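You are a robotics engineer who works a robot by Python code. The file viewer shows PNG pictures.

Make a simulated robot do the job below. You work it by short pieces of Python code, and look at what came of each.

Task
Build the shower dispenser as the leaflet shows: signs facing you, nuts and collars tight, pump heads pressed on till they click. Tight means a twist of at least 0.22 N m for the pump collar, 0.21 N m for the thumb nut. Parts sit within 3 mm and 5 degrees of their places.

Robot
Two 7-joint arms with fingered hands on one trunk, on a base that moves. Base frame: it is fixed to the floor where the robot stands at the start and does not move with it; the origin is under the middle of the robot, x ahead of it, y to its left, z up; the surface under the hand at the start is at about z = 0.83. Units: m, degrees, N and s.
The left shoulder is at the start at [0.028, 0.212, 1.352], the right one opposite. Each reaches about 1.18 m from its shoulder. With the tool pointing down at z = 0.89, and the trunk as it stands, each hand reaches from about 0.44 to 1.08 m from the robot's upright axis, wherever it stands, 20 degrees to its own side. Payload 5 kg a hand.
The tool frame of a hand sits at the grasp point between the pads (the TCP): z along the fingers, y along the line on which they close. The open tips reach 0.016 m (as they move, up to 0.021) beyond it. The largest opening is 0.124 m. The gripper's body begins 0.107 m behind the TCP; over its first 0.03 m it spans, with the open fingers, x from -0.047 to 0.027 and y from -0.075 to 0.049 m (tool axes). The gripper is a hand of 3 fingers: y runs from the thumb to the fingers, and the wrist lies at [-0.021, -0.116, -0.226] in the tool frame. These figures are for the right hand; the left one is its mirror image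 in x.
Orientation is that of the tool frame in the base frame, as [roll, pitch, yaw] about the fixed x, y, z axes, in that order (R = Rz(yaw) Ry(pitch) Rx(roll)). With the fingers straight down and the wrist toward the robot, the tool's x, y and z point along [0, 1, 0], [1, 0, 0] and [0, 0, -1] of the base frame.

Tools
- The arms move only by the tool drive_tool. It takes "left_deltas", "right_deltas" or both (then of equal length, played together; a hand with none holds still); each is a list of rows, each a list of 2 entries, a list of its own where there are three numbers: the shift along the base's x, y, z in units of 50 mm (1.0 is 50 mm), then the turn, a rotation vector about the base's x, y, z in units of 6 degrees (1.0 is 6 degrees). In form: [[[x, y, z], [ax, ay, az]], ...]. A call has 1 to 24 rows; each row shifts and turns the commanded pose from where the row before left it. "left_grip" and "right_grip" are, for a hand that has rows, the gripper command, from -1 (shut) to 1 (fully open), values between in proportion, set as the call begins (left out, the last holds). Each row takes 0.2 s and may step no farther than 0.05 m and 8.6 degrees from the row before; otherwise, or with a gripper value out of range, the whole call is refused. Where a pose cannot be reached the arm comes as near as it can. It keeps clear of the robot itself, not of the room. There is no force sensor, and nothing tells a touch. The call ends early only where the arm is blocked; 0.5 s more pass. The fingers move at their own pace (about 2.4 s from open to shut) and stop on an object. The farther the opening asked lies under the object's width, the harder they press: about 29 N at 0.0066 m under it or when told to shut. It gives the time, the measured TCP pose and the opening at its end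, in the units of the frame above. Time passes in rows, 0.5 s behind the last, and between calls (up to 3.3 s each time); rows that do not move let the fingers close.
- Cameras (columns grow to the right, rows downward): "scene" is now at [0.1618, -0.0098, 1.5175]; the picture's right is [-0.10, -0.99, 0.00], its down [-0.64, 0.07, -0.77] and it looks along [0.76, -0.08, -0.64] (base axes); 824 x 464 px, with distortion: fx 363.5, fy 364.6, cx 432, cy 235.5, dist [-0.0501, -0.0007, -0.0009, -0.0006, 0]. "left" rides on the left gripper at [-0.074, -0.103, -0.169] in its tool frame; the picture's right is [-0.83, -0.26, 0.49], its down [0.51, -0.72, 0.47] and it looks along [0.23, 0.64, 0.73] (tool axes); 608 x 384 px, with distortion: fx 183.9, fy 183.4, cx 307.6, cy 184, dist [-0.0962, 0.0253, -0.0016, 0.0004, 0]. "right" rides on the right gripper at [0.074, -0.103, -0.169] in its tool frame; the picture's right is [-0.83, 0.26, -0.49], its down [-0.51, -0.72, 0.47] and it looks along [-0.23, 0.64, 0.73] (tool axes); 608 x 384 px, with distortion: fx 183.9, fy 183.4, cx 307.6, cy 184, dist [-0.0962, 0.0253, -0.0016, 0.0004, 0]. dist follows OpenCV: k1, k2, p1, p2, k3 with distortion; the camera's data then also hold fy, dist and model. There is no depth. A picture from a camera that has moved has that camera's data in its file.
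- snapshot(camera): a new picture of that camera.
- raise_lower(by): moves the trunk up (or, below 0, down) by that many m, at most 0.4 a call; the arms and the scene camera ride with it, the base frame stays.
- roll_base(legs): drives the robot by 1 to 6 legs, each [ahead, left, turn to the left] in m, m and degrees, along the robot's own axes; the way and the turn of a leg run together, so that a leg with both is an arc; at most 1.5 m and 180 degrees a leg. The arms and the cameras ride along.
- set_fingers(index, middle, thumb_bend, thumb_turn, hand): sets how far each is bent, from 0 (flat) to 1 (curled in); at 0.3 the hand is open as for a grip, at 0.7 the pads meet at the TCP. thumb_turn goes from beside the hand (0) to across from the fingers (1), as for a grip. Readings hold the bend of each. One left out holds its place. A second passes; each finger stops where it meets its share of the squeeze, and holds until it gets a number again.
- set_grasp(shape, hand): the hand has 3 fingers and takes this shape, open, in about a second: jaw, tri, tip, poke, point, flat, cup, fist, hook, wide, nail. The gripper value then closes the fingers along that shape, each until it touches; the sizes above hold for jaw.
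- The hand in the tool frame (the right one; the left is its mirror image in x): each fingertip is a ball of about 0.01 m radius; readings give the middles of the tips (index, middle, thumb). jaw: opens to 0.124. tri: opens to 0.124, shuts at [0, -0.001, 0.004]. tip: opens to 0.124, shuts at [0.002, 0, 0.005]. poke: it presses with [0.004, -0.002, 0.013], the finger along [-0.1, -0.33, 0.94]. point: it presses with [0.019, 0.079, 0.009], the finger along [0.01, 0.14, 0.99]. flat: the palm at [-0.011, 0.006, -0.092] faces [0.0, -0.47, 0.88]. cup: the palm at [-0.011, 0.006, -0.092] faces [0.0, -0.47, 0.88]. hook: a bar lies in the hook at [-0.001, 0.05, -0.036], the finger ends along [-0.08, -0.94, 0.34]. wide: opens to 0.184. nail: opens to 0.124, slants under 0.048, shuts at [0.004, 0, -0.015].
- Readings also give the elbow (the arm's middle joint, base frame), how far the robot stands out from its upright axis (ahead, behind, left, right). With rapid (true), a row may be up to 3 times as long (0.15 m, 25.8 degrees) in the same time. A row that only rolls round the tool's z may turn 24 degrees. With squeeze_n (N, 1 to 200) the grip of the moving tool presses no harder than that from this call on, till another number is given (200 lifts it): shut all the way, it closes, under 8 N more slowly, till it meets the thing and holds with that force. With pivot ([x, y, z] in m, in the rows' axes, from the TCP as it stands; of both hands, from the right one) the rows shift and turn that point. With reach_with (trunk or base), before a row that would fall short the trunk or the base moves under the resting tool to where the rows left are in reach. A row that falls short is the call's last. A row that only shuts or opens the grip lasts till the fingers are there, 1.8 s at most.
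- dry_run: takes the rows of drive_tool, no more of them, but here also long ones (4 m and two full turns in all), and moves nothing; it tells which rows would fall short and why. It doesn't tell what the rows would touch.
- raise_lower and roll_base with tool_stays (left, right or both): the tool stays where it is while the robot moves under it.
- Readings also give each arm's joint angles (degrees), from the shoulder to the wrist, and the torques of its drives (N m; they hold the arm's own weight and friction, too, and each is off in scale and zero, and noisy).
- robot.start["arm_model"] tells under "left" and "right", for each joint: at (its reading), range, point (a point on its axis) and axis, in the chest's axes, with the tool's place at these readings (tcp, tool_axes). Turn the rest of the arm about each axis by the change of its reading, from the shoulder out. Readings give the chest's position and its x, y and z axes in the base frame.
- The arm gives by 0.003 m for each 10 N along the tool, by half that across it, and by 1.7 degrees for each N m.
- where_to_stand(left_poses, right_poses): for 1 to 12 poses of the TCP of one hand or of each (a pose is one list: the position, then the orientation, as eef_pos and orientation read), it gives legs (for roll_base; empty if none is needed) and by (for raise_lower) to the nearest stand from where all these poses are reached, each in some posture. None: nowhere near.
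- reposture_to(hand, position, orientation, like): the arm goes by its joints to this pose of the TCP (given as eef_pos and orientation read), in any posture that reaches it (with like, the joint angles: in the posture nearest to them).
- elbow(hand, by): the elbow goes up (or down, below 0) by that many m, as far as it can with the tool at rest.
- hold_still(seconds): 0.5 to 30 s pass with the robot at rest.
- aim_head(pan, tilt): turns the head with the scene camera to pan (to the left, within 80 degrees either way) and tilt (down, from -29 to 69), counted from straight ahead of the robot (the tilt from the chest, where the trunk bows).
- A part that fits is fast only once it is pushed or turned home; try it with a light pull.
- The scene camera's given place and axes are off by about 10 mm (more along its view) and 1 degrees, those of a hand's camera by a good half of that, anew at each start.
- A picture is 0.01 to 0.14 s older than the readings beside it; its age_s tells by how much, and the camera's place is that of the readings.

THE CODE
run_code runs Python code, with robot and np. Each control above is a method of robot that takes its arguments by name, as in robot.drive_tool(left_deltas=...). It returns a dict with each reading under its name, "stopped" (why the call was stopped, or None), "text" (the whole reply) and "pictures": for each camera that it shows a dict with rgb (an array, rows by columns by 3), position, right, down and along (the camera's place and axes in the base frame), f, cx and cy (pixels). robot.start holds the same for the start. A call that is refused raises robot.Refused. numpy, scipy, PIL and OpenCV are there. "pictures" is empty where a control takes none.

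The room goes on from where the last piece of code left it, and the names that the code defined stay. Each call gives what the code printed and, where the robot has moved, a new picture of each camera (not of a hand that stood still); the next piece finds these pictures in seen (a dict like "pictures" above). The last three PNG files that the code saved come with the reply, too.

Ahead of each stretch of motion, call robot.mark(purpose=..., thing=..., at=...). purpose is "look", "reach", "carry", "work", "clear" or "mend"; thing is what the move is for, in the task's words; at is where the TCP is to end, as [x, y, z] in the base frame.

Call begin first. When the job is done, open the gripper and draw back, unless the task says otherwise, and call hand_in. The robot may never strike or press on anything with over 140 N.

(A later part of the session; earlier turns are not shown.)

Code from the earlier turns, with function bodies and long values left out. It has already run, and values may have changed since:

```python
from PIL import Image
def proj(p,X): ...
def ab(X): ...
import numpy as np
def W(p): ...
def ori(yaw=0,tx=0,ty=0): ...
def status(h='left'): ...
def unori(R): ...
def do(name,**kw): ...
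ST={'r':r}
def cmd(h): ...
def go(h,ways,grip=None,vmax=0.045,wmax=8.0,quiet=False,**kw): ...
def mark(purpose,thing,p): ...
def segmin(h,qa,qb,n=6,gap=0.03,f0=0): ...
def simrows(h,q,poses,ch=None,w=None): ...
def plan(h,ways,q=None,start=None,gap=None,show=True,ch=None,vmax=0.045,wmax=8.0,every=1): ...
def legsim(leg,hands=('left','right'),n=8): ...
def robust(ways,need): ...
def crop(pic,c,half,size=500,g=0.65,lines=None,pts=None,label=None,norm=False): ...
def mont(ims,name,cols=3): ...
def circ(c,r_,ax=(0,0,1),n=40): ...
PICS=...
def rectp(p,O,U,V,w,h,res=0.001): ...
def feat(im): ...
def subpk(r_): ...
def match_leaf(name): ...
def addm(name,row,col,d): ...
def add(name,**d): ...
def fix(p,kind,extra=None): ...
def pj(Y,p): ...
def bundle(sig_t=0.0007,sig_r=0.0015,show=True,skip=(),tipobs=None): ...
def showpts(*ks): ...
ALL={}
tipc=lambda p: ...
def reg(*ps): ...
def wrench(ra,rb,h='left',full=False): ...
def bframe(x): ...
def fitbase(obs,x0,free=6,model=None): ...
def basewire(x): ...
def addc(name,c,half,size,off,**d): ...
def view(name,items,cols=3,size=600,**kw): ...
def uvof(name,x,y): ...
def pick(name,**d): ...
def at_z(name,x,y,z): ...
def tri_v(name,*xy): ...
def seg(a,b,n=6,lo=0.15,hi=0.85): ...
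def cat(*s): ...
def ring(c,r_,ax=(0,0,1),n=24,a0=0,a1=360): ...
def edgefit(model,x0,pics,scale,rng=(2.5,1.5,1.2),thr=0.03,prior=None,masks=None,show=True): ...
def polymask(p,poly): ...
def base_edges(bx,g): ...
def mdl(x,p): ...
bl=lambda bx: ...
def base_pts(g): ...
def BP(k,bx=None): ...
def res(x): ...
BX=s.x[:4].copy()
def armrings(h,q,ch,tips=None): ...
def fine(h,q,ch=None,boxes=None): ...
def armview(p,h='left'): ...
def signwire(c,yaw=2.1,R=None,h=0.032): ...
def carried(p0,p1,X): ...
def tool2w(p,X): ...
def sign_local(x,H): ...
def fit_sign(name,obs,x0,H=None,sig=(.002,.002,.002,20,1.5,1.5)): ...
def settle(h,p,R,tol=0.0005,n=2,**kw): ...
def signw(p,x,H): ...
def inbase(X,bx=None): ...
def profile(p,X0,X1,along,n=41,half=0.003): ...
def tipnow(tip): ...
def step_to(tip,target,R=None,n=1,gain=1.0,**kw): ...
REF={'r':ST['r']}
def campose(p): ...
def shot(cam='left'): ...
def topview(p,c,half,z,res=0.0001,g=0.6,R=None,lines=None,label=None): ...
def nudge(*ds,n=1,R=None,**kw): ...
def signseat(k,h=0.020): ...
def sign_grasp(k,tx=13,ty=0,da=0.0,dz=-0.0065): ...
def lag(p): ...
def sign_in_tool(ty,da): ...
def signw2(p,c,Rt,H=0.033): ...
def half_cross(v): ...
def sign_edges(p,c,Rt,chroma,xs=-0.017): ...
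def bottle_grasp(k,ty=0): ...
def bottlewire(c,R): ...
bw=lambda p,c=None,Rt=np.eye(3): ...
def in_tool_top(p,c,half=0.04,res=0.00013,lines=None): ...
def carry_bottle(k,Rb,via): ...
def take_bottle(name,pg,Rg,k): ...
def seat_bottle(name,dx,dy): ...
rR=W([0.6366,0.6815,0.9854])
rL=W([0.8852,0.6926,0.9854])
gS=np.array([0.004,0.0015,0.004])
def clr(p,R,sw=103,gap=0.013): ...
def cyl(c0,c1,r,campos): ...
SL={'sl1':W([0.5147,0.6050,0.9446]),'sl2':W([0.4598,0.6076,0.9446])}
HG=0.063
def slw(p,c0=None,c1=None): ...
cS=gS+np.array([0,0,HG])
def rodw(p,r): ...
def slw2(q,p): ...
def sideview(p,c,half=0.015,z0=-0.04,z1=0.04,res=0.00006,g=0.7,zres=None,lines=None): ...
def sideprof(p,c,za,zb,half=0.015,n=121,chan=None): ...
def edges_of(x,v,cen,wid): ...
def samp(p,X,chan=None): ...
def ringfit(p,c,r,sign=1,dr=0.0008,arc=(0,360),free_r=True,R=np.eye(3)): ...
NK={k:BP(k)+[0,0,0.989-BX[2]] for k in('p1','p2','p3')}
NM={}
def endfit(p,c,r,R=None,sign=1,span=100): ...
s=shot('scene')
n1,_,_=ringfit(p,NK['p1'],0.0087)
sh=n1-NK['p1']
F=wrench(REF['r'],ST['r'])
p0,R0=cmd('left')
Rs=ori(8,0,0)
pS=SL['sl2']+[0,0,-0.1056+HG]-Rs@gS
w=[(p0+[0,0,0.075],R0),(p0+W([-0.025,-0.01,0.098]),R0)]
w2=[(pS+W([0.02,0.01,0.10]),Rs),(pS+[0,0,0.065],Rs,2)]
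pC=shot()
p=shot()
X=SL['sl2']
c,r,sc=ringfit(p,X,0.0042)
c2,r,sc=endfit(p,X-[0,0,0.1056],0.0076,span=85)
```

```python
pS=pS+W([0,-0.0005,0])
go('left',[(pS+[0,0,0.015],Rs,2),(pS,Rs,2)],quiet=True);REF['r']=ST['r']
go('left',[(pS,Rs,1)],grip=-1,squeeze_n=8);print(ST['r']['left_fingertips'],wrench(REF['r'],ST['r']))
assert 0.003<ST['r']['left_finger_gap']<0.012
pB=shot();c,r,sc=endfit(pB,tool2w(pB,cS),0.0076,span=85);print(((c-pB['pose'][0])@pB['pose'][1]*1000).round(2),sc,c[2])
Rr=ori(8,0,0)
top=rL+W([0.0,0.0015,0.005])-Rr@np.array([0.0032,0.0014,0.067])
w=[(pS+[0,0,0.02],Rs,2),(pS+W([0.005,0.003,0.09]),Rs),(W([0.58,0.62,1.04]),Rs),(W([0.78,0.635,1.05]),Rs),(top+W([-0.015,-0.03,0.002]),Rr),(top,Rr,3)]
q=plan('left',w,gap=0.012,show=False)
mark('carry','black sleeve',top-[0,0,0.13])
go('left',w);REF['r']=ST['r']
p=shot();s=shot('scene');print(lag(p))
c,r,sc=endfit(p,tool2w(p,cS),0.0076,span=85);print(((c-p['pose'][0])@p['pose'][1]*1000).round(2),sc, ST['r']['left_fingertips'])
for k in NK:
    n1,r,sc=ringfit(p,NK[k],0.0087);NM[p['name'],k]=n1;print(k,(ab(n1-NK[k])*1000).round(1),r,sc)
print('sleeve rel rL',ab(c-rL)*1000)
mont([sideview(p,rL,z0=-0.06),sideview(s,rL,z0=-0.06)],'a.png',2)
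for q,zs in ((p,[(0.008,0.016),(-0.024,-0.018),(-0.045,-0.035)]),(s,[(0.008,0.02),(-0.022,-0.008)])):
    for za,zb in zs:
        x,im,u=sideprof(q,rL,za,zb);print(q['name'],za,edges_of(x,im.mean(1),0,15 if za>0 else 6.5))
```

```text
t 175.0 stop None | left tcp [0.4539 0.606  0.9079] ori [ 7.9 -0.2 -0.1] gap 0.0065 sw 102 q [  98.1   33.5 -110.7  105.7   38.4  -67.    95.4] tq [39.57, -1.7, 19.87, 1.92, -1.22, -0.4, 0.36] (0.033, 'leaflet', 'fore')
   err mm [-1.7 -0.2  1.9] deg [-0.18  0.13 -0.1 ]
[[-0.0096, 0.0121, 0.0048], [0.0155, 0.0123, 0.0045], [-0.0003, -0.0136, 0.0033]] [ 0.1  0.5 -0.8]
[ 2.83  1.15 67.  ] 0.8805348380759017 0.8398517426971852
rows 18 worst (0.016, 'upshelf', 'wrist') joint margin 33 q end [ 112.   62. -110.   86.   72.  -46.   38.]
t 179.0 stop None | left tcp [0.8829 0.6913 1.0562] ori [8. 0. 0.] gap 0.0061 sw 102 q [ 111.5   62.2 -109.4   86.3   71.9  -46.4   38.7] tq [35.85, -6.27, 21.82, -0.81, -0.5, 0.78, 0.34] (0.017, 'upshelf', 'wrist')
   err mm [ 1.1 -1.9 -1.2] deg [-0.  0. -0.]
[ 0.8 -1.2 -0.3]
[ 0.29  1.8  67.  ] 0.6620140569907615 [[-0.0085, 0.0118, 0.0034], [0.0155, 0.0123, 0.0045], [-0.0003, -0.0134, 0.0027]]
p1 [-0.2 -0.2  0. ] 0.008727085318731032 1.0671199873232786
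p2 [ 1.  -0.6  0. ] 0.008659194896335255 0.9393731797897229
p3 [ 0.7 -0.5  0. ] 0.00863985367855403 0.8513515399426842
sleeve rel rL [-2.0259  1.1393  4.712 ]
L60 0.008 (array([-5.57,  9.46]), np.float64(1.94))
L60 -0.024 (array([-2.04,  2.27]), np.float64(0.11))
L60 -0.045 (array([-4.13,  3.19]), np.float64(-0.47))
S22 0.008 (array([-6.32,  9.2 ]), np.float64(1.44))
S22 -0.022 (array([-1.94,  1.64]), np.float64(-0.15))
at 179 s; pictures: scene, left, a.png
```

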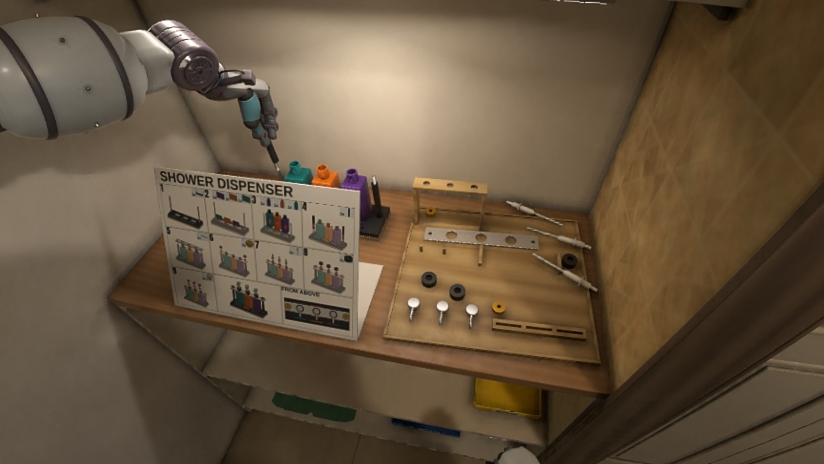

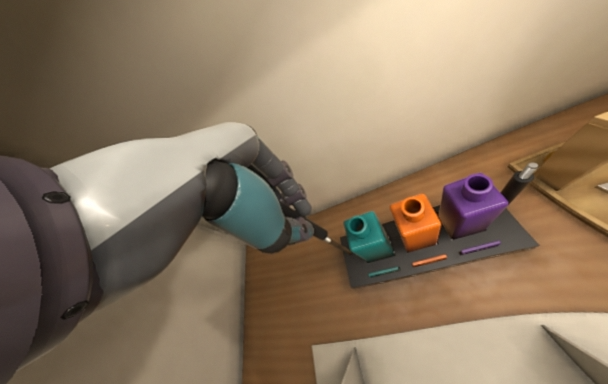

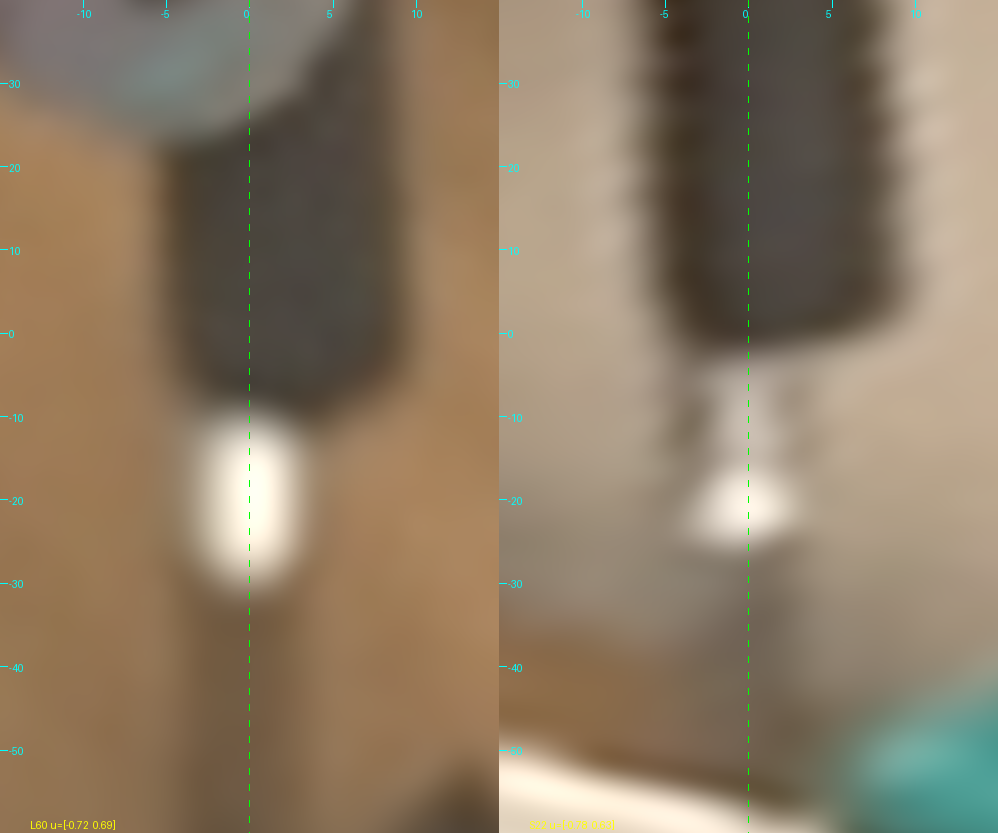

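```python
nudge((1.1,1.9,-1),(0,0,-9,3))
p=shot();s=shot('scene');print(lag(p))
c,r,sc=endfit(p,tool2w(p,cS),0.0076,span=85);print(((c-p['pose'][0])@p['pose'][1]*1000).round(2),sc, ST['r']['left_fingertips'])
n1,_,_=ringfit(p,NK['p3'],0.0087);sh=n1-NK['p3'];print('rel rod',ab(c-rL-sh)*1000-[-1.65,-0.9,0])
mont([sideview(p,rL,z0=-0.06),sideview(s,rL,z0=-0.06)],'a.png',2)
```

```text
t 180.2 off cmd mm [-1.1  2.6  1.8] F [ 0.3  0.5 -1.2] gap 0.0061 tq [-1.39, -0.52, 0.67, 0.42]
[ 0.6 -2.5 -0.1]
[ 1.39  2.39 67.  ] 0.6479691420820664 [[-0.0085, 0.0118, 0.0034], [0.0155, 0.0123, 0.0045], [-0.0003, -0.0134, 0.0027]]
rel rod [ 1.0309  0.8815 -5.0631]
at 180 s; pictures: scene, left, a.png
```

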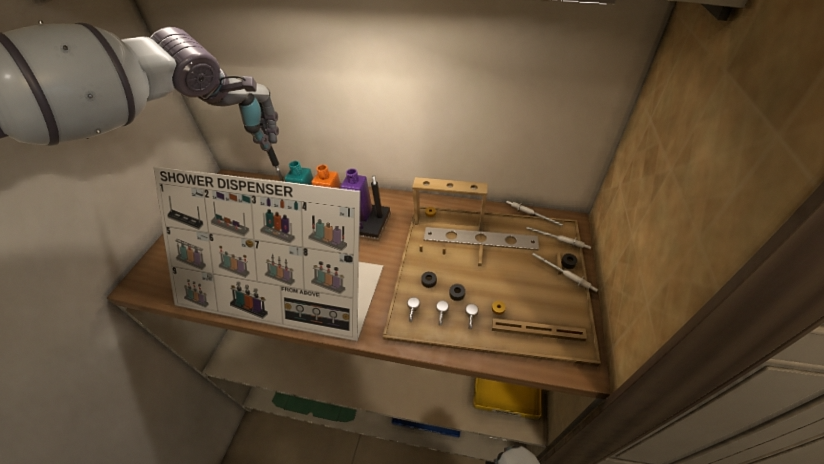

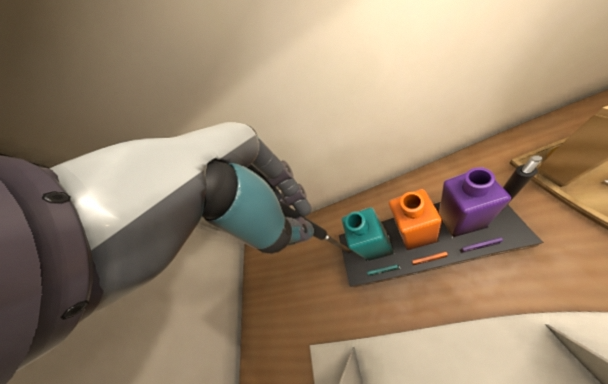

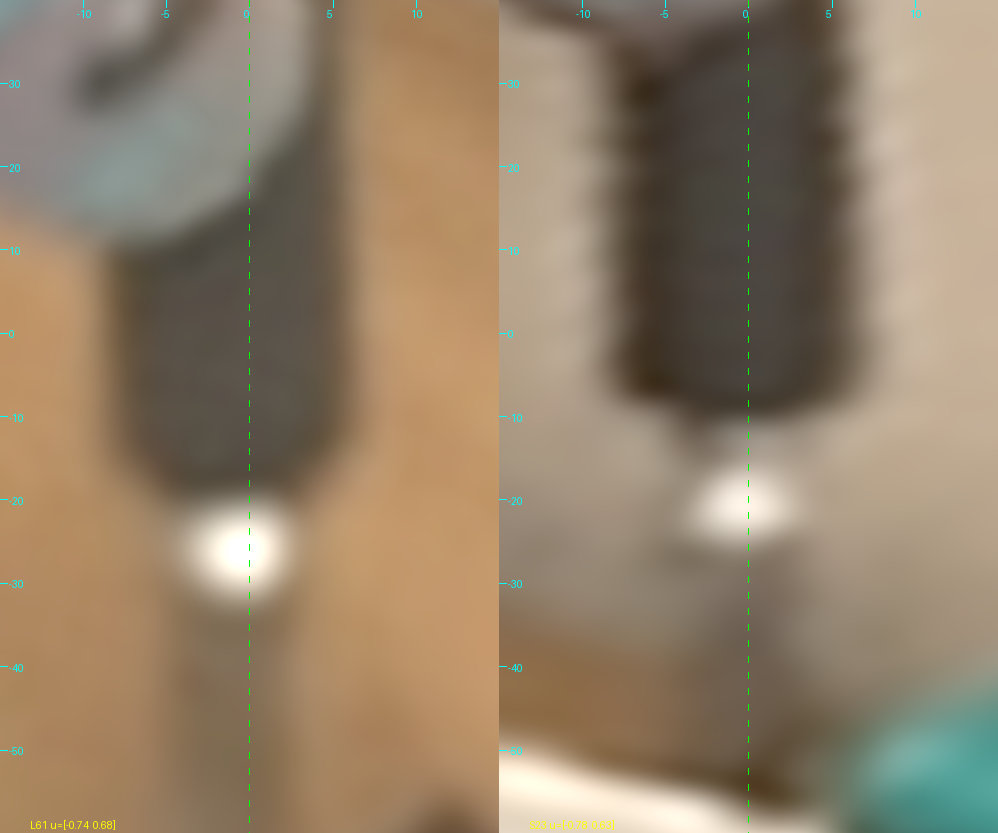

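```python
nudge((0,0,-10,1),(-1.5,-0.5,-55,3))
F=wrench(REF['r'],ST['r']);assert np.linalg.norm(F)<5
p=shot();c,r,sc=endfit(p,tool2w(p,cS),0.0076,span=85);d=(c-p['pose'][0])@p['pose'][1]*1000;print(d.round(2),sc)
assert np.linalg.norm(d[:2]-[2,2])<3
nudge((0,-0.5,-45,3),(0,0,-14,2))
p=shot();print(lag(p),tool2w(p,cS)[2]-BX[2]);status('left')
view('a',[(p,tool2w(p,cS),40,dict(lines=slw2(p,p)+bl(BX),norm=True)),(p,tool2w(p,cS),40,dict(norm=True))],2,700)
```

```text
t 181.5 off cmd mm [-0.5  2.2  0.5] F [ 0.1  0.5 -1.3] gap 0.0061 tq [-1.09, -0.44, 0.74, 0.43]
[ 1.99  2.01 67.  ] 0.580445213844957
  t 182.8 off cmd mm [0.3 1.9 1.2] F [ 0.6 -2.5 -0.9] gap 0.0061 tq [-0.44, -0.38, 0.27, 0.38]
[ 0.4 -1.5  3.1] 0.002561644932267848
t 182.8 stop None | left tcp [0.8818 0.6904 0.9246] ori [ 8.1 -0.2 -0. ] gap 0.0061 sw 108 q [ 100.9   58.9 -111.4   81.4   64.3  -35.7   45.4] tq [34.13, -1.07, 18.78, -0.44, -0.38, 0.27, 0.38] (0.031, 'leaflet', 'wrist')
at 183 s; pictures: scene, left, a.png
```

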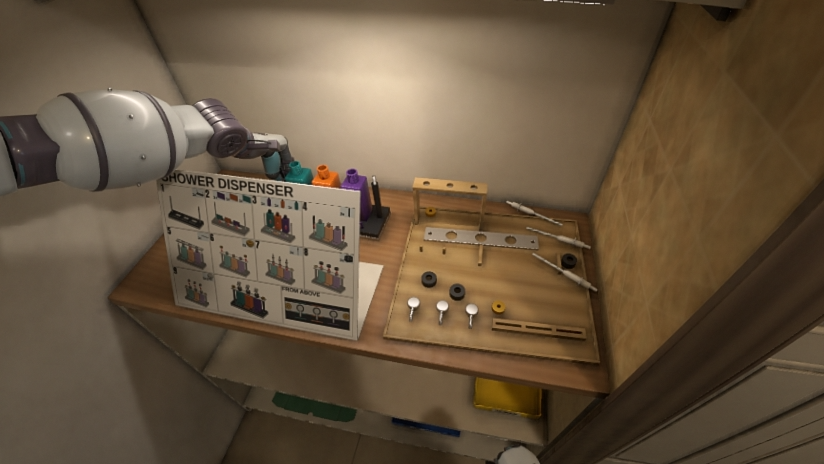

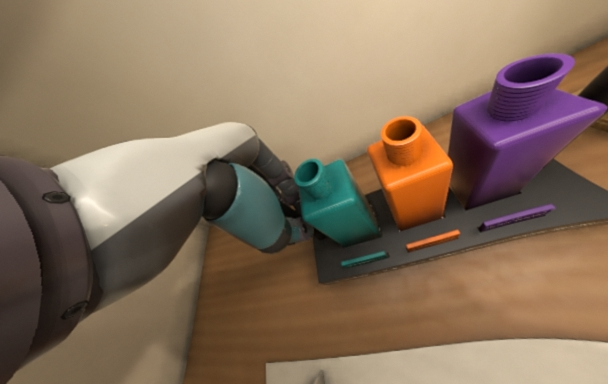

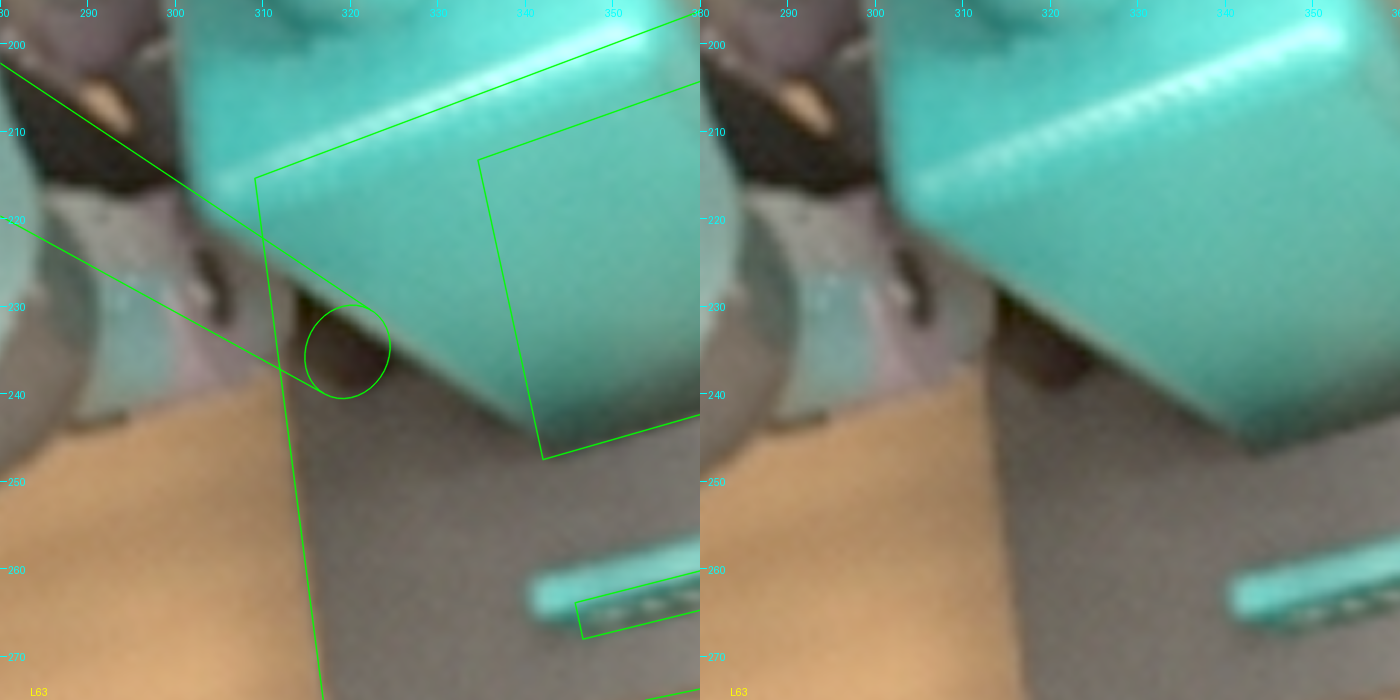

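```python
I3=np.stack([W([1,0,0]),W([0,-1,0]),[0,0,1.]],1)
c=W([0.335,0.67,0.842])
ims=[topview(ALL[n],c,(0.23,0.13),0.842,res=0.0005,R=I3,g=0.8) for n in ('L53','L59','L58','L48')]
mont(ims,'a.png',2)
view('b',[(ALL['L53'],W([0.385,0.64,0.84]),60,dict(norm=True)),(ALL['L56'],W([0.46,0.65,0.84]),70,dict(norm=True))],2,800)
```

```text
at 183 s; pictures: a.png, b.png
```

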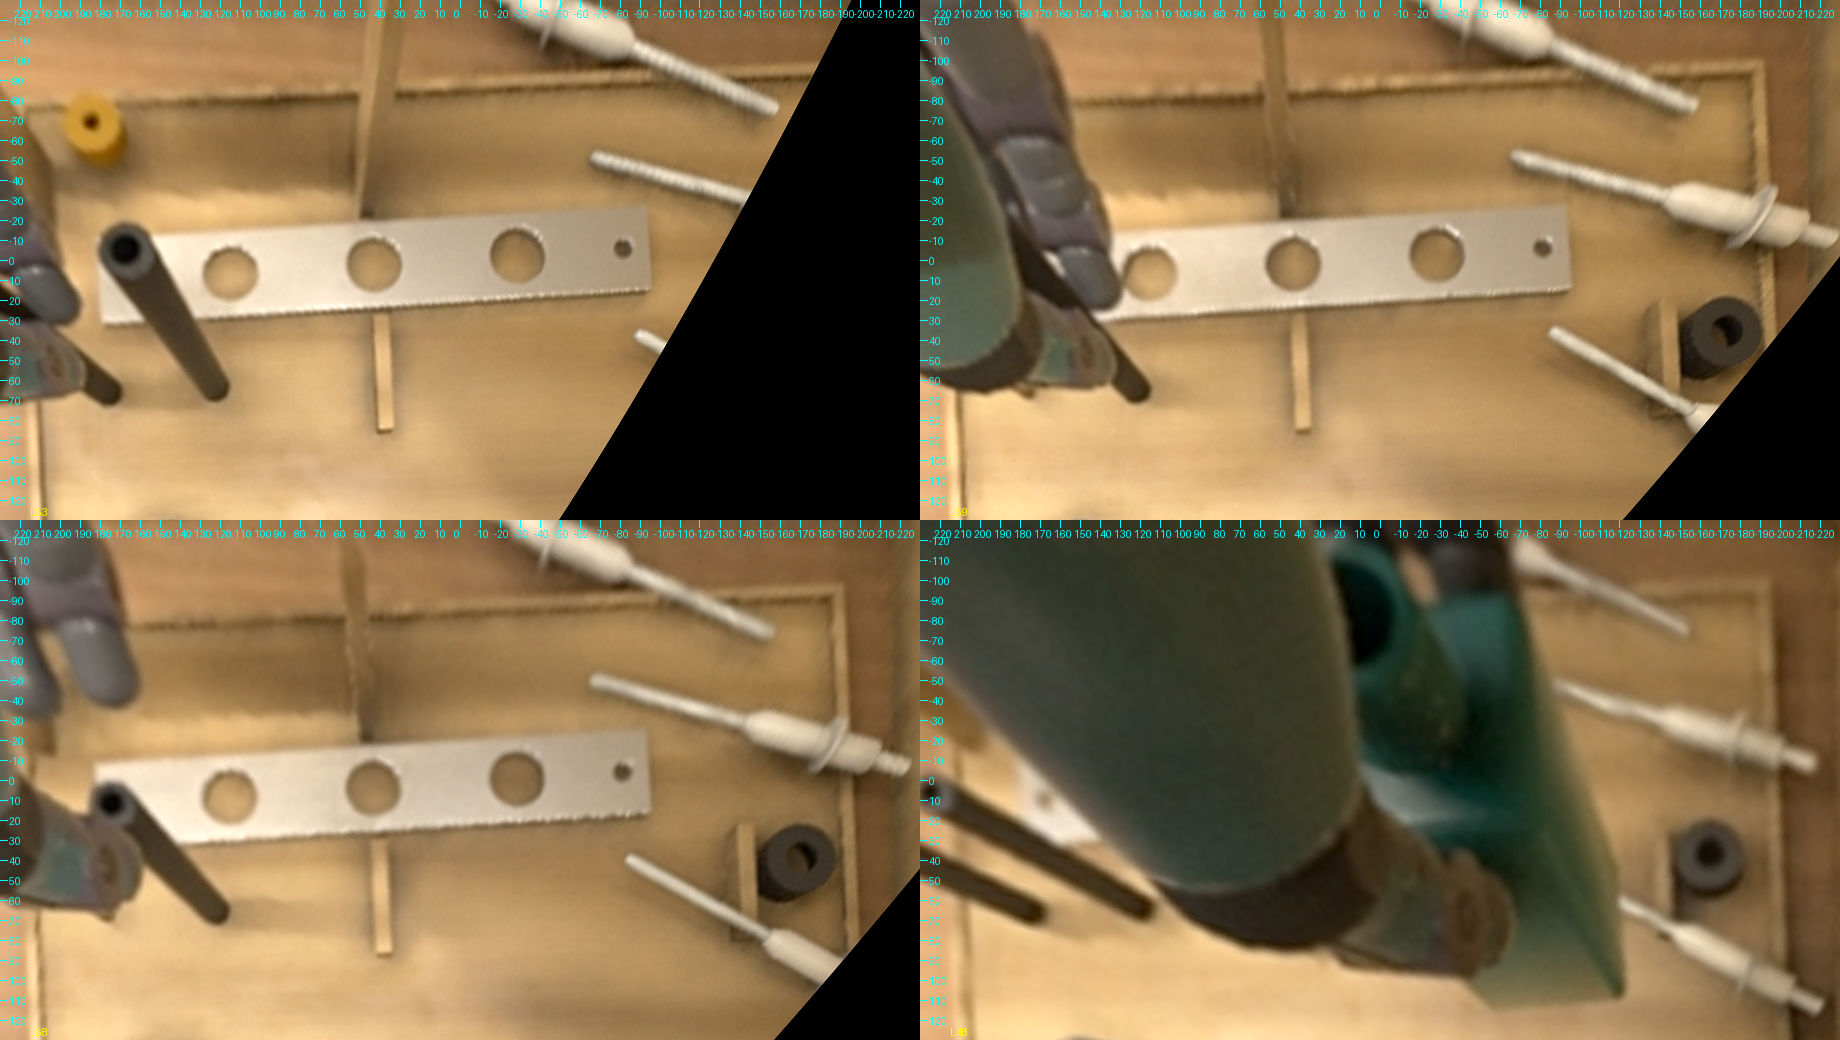

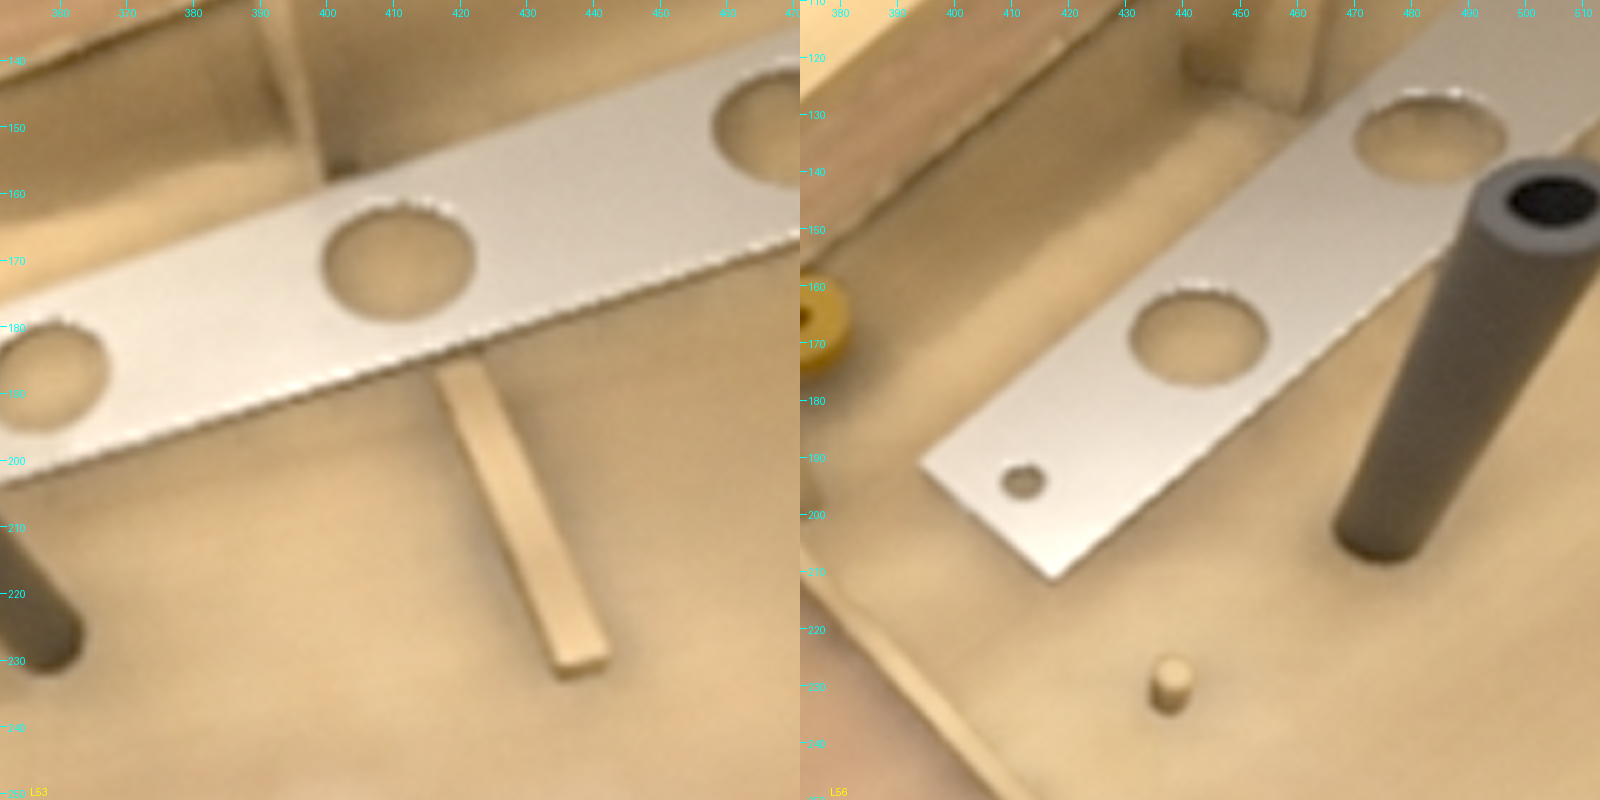

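```python
mark('clear','black sleeve',cmd('left')[0]+[0,0,0.1])
nudge((0,0,-1.5),grip=-0.45)
p0,R0=cmd('left')
go('left',[(p0+[0,0,0.075],R0),(p0+W([-0.02,-0.015,0.112]),R0)],quiet=True)
pC=shot()
Rb=ori(3.8,0,0)
bc=W([0.344,0.6707,0.842])
mark('reach','silver bar',bc)
r=do('set_grasp',shape='nail',hand='left');print(r['left_fingertips'],r['left_finger_gap'])
w=[(W([0.66,0.65,1.04]),Rb),(W([0.42,0.655,1.025]),Rb),(W([0.345,0.665,0.985]),Rb),(W([0.338,0.669,0.93]),Rb)]
q=plan('left',w,gap=0.08,show=False)
go('left',w,grip=-0.17)
p=shot();print(ST['r']['left_fingertips'],ST['r']['left_finger_gap']);print(ST['r']['text'])
view('a',[(pC,rL-[0,0,0.06],50,dict(lines=cyl(rL-[0,0,0.1285],rL-[0,0,0.023],0.0076,pC['position']),norm=True)),(p,tool2w(p,[0,0,0]),70,dict(norm=True))],2,800)
```

```text
t 183.4 off cmd mm [ 0.5  1.5 -0.1] F [ 1.1 -1.5  0.5] gap 0.0081 tq [-1.02, -0.54, 0.5, 0.38]
[[-0.0004, 0.0703, 0.0036], [0.0135, -0.0035, -0.0511], [0.0003, -0.0708, 0.0028]] 0.1193
rows 15 worst (0.043, 'upshelf', 'wrist') joint margin 37 q end [  99.   19. -108.   92.   45.  -65.   90.]
t 189.2 stop None | left tcp [0.3381 0.668  0.9307] ori [ 3.7 -0.2 -0. ] gap 0.052 sw 102 q [  99.5   19.6 -108.4   92.3   45.2  -65.2   90.1] tq [44.38, -2.77, 19.64, 1.3, -1.2, -0.3, 0.48] (0.066, 'leaflet', 'fore')
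   err mm [ 0.1 -1.   0.7] deg [-0.2   0.01 -0.1 ]
[[-0.0017, 0.036, -0.0122], [0.0119, -0.004, -0.0563], [-0.0021, -0.0367, -0.0125]] 0.052
clock: 189.2
left_eef_pos: [0.6519, -0.3682, 0.9307]
left_orientation: [179.8, 0.0, 37.4]
left_finger_gap: 0.052
left_shape: nail
left_bend: [0.61, 0.93, 0.44, 1.0]
left_fingertips: [[-0.0017, 0.036, -0.0122], [0.0119, -0.004, -0.0563], [-0.0021, -0.0367, -0.0125]]
left_joint angles: [99.5, 19.6, -108.4, 92.3, 45.2, -65.2, 90.1]
left_joint torques: [44.38, -2.77, 19.64, 1.3, -1.2, -0.3, 0.48]
left_elbow: [0.8208, 0.0909, 1.3034]
right_eef_pos: [0.3122, -0.0161, 0.6581]
right_orientation: [-174.9, 0.0, 58.8]
right_finger_gap: 0.0259
right_shape: jaw
right_bend: [0.62, 0.62, 0.62, 1.0]
right_fingertips: [[0.0076, 0.0214, 0.0056], [-0.0154, 0.0226, 0.0042], [-0.0012, -0.0228, 0.003]]
right_joint angles: [-13.8, 36.6, -32.2, 125.6, -3.1, -53.5, 28.6]
right_joint torques: [-2.33, 10.73, 3.85, 14.91, -0.1, 1.45, 0.11]
right_elbow: [-0.2064, 0.0853, 0.9853]
left joints allow a turn about the tool's z of: [50.0, -120.0]
trunk travel left (down, up): [-0.534, 0.03]
robot x, y, heading: [0.2538, 0.2755, -52.9]
stands out: [0.836, 0.26, 0.425, 0.574]
chest position: [0.2586, 0.2664, 1.3544]
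chest axes: [[0.5868, -0.7748, -0.2352], [0.7973, 0.6036, 0.0004], [0.1417, -0.1878, 0.9719]]
head pan, tilt: [7.9, 48.0]
at 189 s; pictures: scene, left, a.png
```

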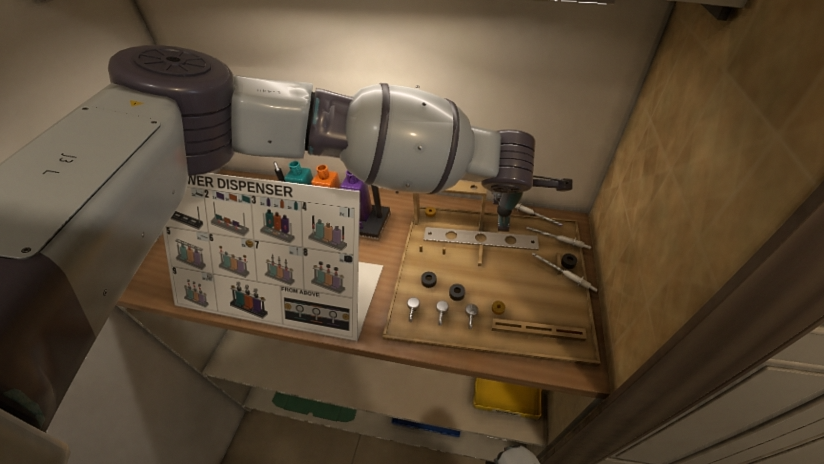

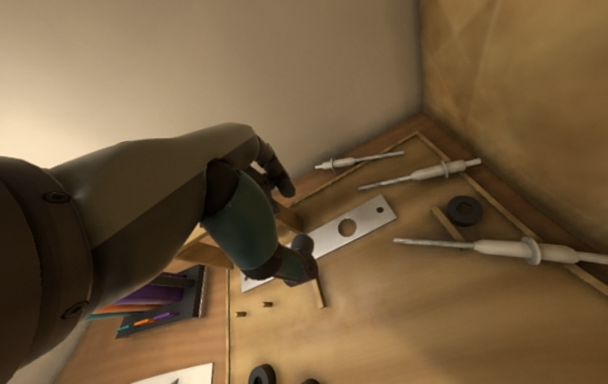

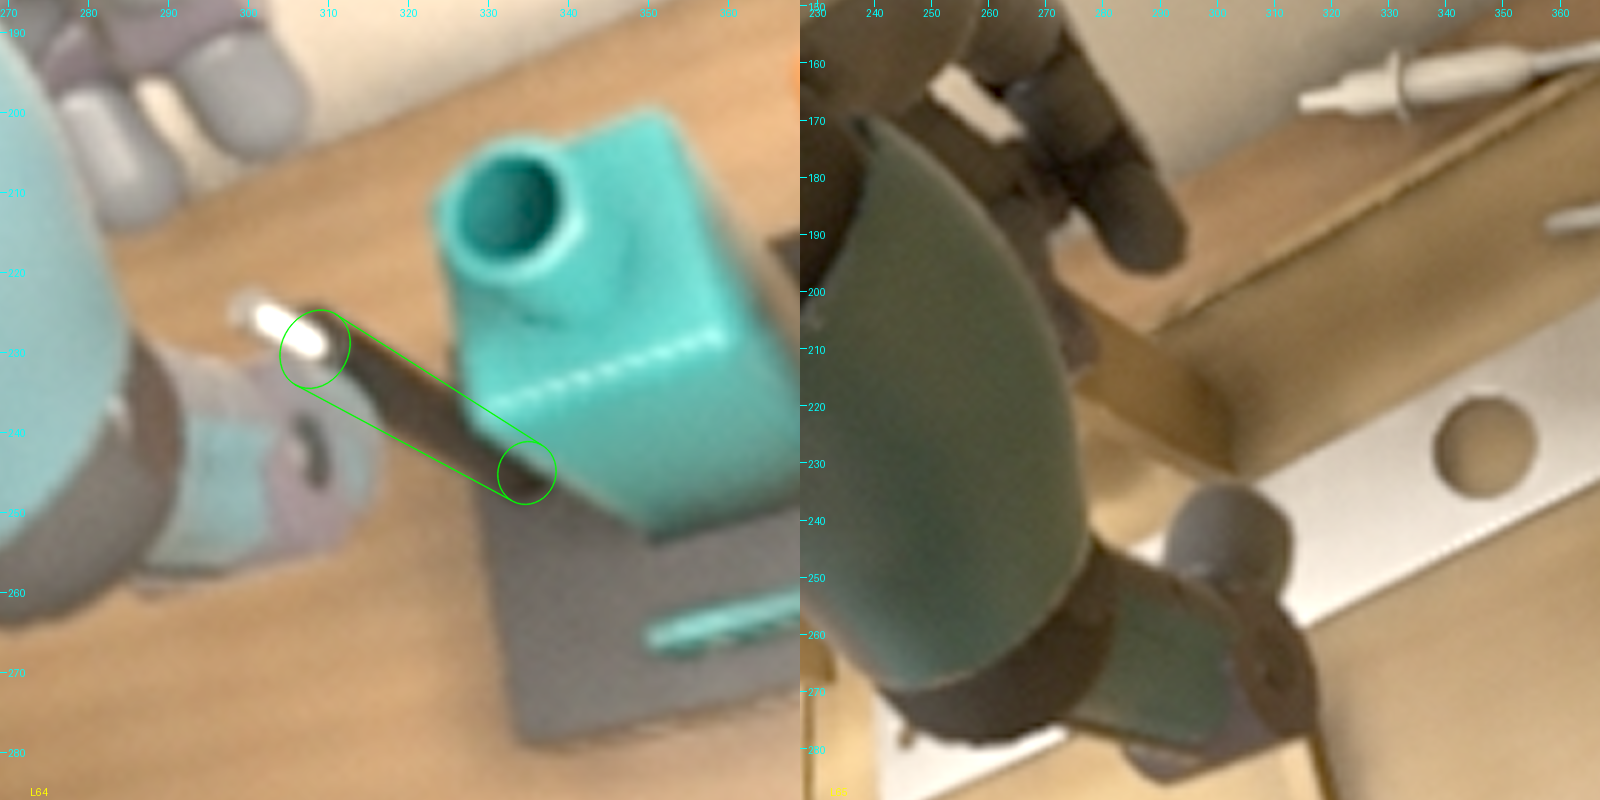

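```python
c=W([0.46,0.71,0.963])
ims=[topview(ALL[n],c,(0.11,0.045),0.963,res=0.00025,R=I3,g=0.8) for n in ('L51','L53','L54','L56')]
c=W([0.35,0.67,0.842])
ims+=[topview(ALL[n],c,(0.11,0.045),0.842,res=0.00025,R=I3,g=0.8) for n in ('L53','L65')]
mont(ims,'a.png',2)
BH={'L':[0.504,0.6598],'1':[0.4508,0.6635],'2':[0.3788,0.6684],'3':[0.307,0.673],'R':[0.2553,0.6764]}
for n in ('L51','L53','L54','L55','L56','L58','L59','L65'):
    o=[]
    for k,v in BH.items():
        X=W([*v,0.8425]);u=np.ravel(proj(ALL[n],X))
        if not(5<u[0]<600 and 5<u[1]<380):continue
        c,r,sc=ringfit(ALL[n],X,0.0137 if k in '123' else 0.0048,dr=0.001)
        if sc>0.15:o.append('%s %.4f %.4f r%.1f'%(k,*ab(c)[:2],r*1000))
    print(n,o)
```

```text
L51 ['L 0.5041 0.6603 r3.6', '1 0.4508 0.6633 r13.6', '2 0.3789 0.6679 r13.4', '3 0.3073 0.6723 r13.6', 'R 0.2544 0.6759 r4.3']
L53 ['L 0.5031 0.6586 r2.8', '1 0.4499 0.6629 r13.5', '2 0.3783 0.6674 r13.6', '3 0.3068 0.6717 r13.6', 'R 0.2541 0.6754 r4.2']
L54 ['L 0.5025 0.6602 r3.9', '1 0.4497 0.6636 r13.6', '2 0.3780 0.6680 r13.6', '3 0.3061 0.6727 r13.5', 'R 0.2532 0.6762 r3.4']
L55 ['L 0.5037 0.6596 r3.9', '1 0.4509 0.6629 r13.5', '2 0.3794 0.6674 r13.6', '3 0.3077 0.6720 r13.5', 'R 0.2549 0.6755 r3.4']
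L56 ['L 0.5019 0.6585 r4.4', '1 0.4492 0.6615 r13.8', '2 0.3777 0.6662 r13.6', '3 0.3063 0.6707 r13.7', 'R 0.2534 0.6745 r4.1']
L58 ['L 0.5094 0.6582 r4.4', '1 0.4501 0.6611 r13.5', '2 0.3787 0.6656 r13.5', '3 0.3068 0.6703 r13.4', 'R 0.2544 0.6737 r3.8']
L59 ['L 0.5107 0.6576 r2.0', '1 0.4501 0.6628 r13.4', '2 0.3785 0.6676 r13.4', '3 0.3069 0.6720 r13.5', 'R 0.2542 0.6756 r4.0']
L65 ['L 0.5039 0.6583 r1.9', '1 0.4457 0.6620 r15.9', '2 0.3769 0.6718 r14.2', '3 0.3061 0.6722 r13.4', 'R 0.2535 0.6757 r3.8']
at 189 s; pictures: a.png
```

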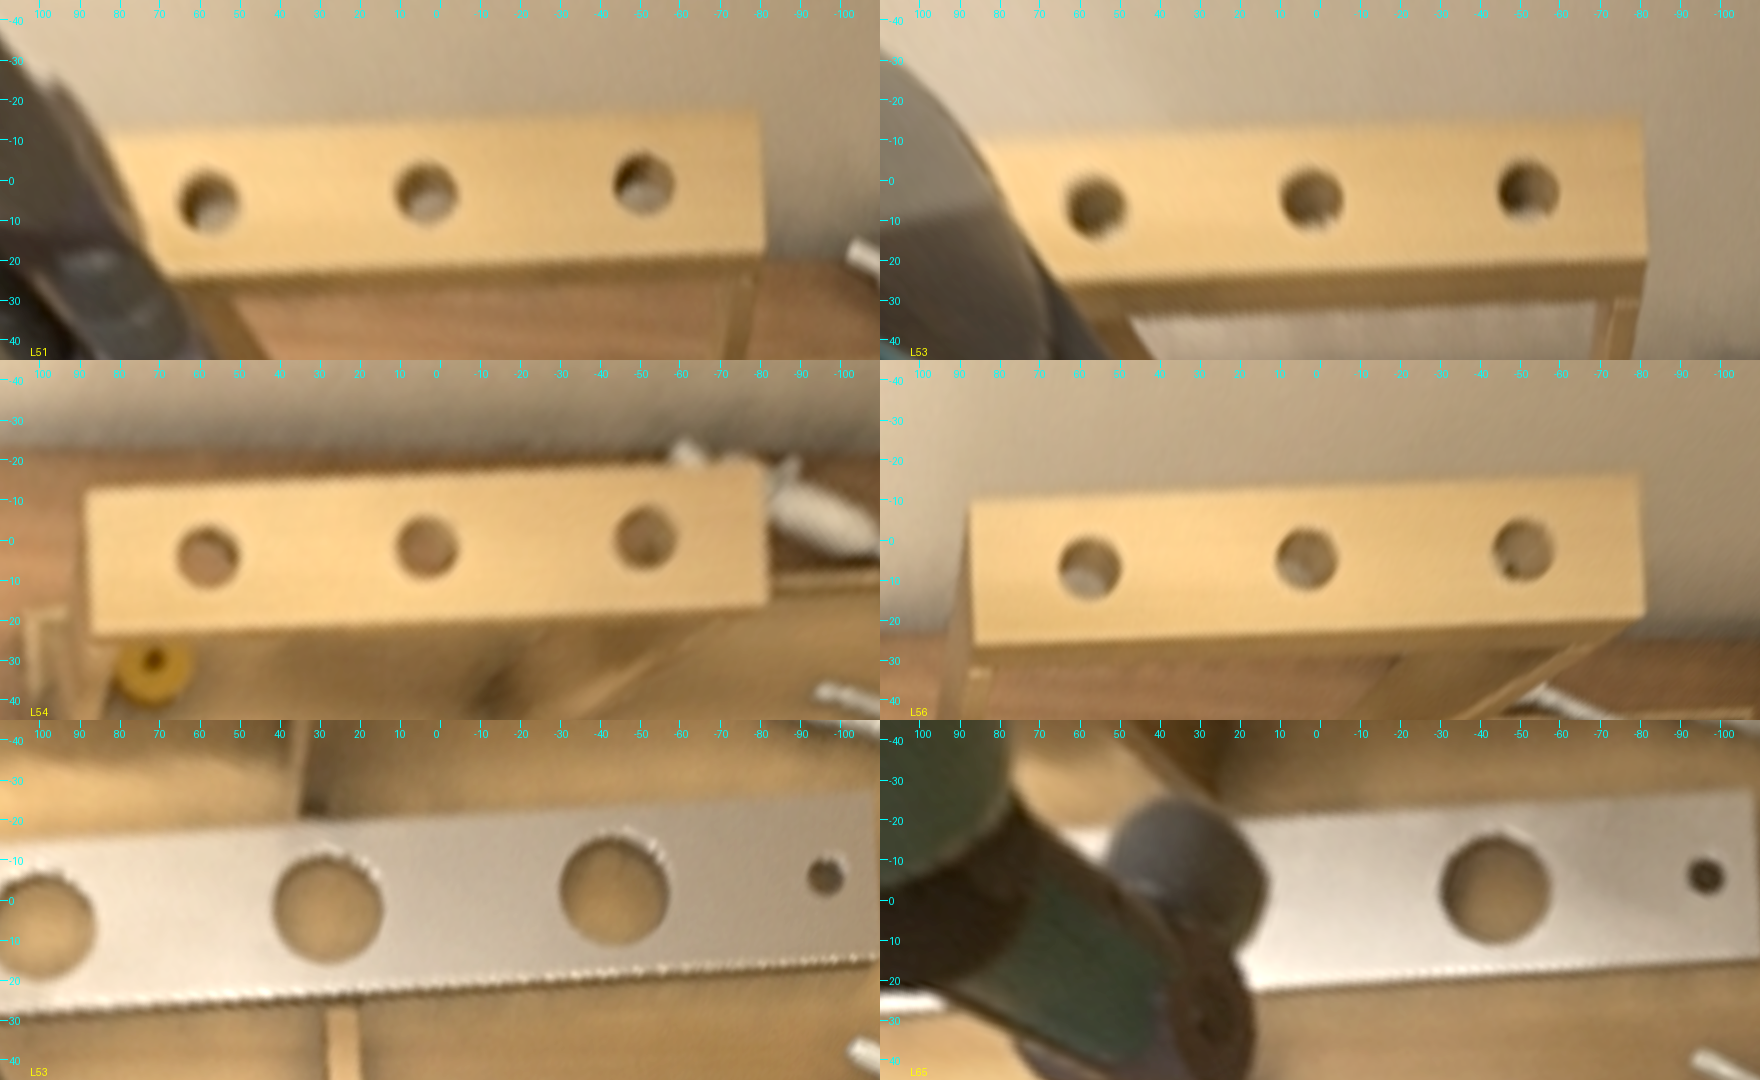

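```python
def box_l(p0,p1):
    import itertools
    C=np.array(list(itertools.product(*zip(p0,p1))));E=[(i,j) for i in range(8) for j in range(i) if bin(i^j).count('1')==1]
    return [C[[i,j]] for i,j in E]
print([n for n in ALL if n[0]=='S'],list(PICS.keys()))
its=[]
for n,q in ALL.items():
    if n[0]=='S' and 'pose' in q:
        print(n,ab(q['pose'][0]).round(2),np.round(unori(q['pose'][1])),end='; ')
for n in ('S20','S22','S8','S9'):
    q=ALL.get(n) or PICS[n]
    if 'pose' not in q: continue
    L=[tool2w(q,l) for l in box_l([-0.027,-0.075,-0.137],[0.047,0.049,-0.107])]
    its.append((q,tool2w(q,[0,0,-0.09]),70,dict(lines=L,norm=True)))
view('a',its,2,800)
Image.fromarray(robot.start['pictures']['scene']['rgb']).resize((1648,928),Image.LANCZOS).save('b.png')
```

```text
['S10', 'S11', 'S12', 'S13', 'S14', 'S15', 'S16', 'S17', 'S18', 'S19', 'S20', 'S21', 'S22', 'S23'] ['S0', 'S1', 'S2', 'S3', 'S5', 'S7', 'S8', 'S9', 'L0', 'L1', 'L2', 'L3', 'R0', 'R1', 'R2', 'R3', 'R4', 'R5', 'R6', 'L4', 'L5', 'S11', 'L12', 'L13', 'L14']
S10 [0.84 0.64 0.96] [ 8.  2. -0.]; S11 [0.59 0.63 1.05] [ 0.  4. -0.]; S12 [0.3  0.44 0.91] [ 2. 13. -0.]; S13 [0.3  0.44 0.92] [ 2. 13.  0.]; S14 [0.68 0.64 0.9 ] [-3. 13.  0.]; S15 [0.68 0.65 0.93] [-3. 13.  0.]; S16 [0.21 0.44 0.9 ] [ 2. 13. 10.]; S17 [0.2  0.44 0.92] [ 2. 13. 10.]; S18 [0.24 0.44 0.92] [ 2. 13.  0.]; S19 [0.4  0.57 1.07] [24. -0.  0.]; S20 [0.63 0.68 1.06] [-8. -0.  0.]; S21 [0.63 0.68 1.05] [-8. -0.  0.]; S22 [0.88 0.69 1.06] [8. 0. 0.]; S23 [0.88 0.69 1.05] [ 8. -0. -0.];
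at 189 s; pictures: a.png, b.png
```

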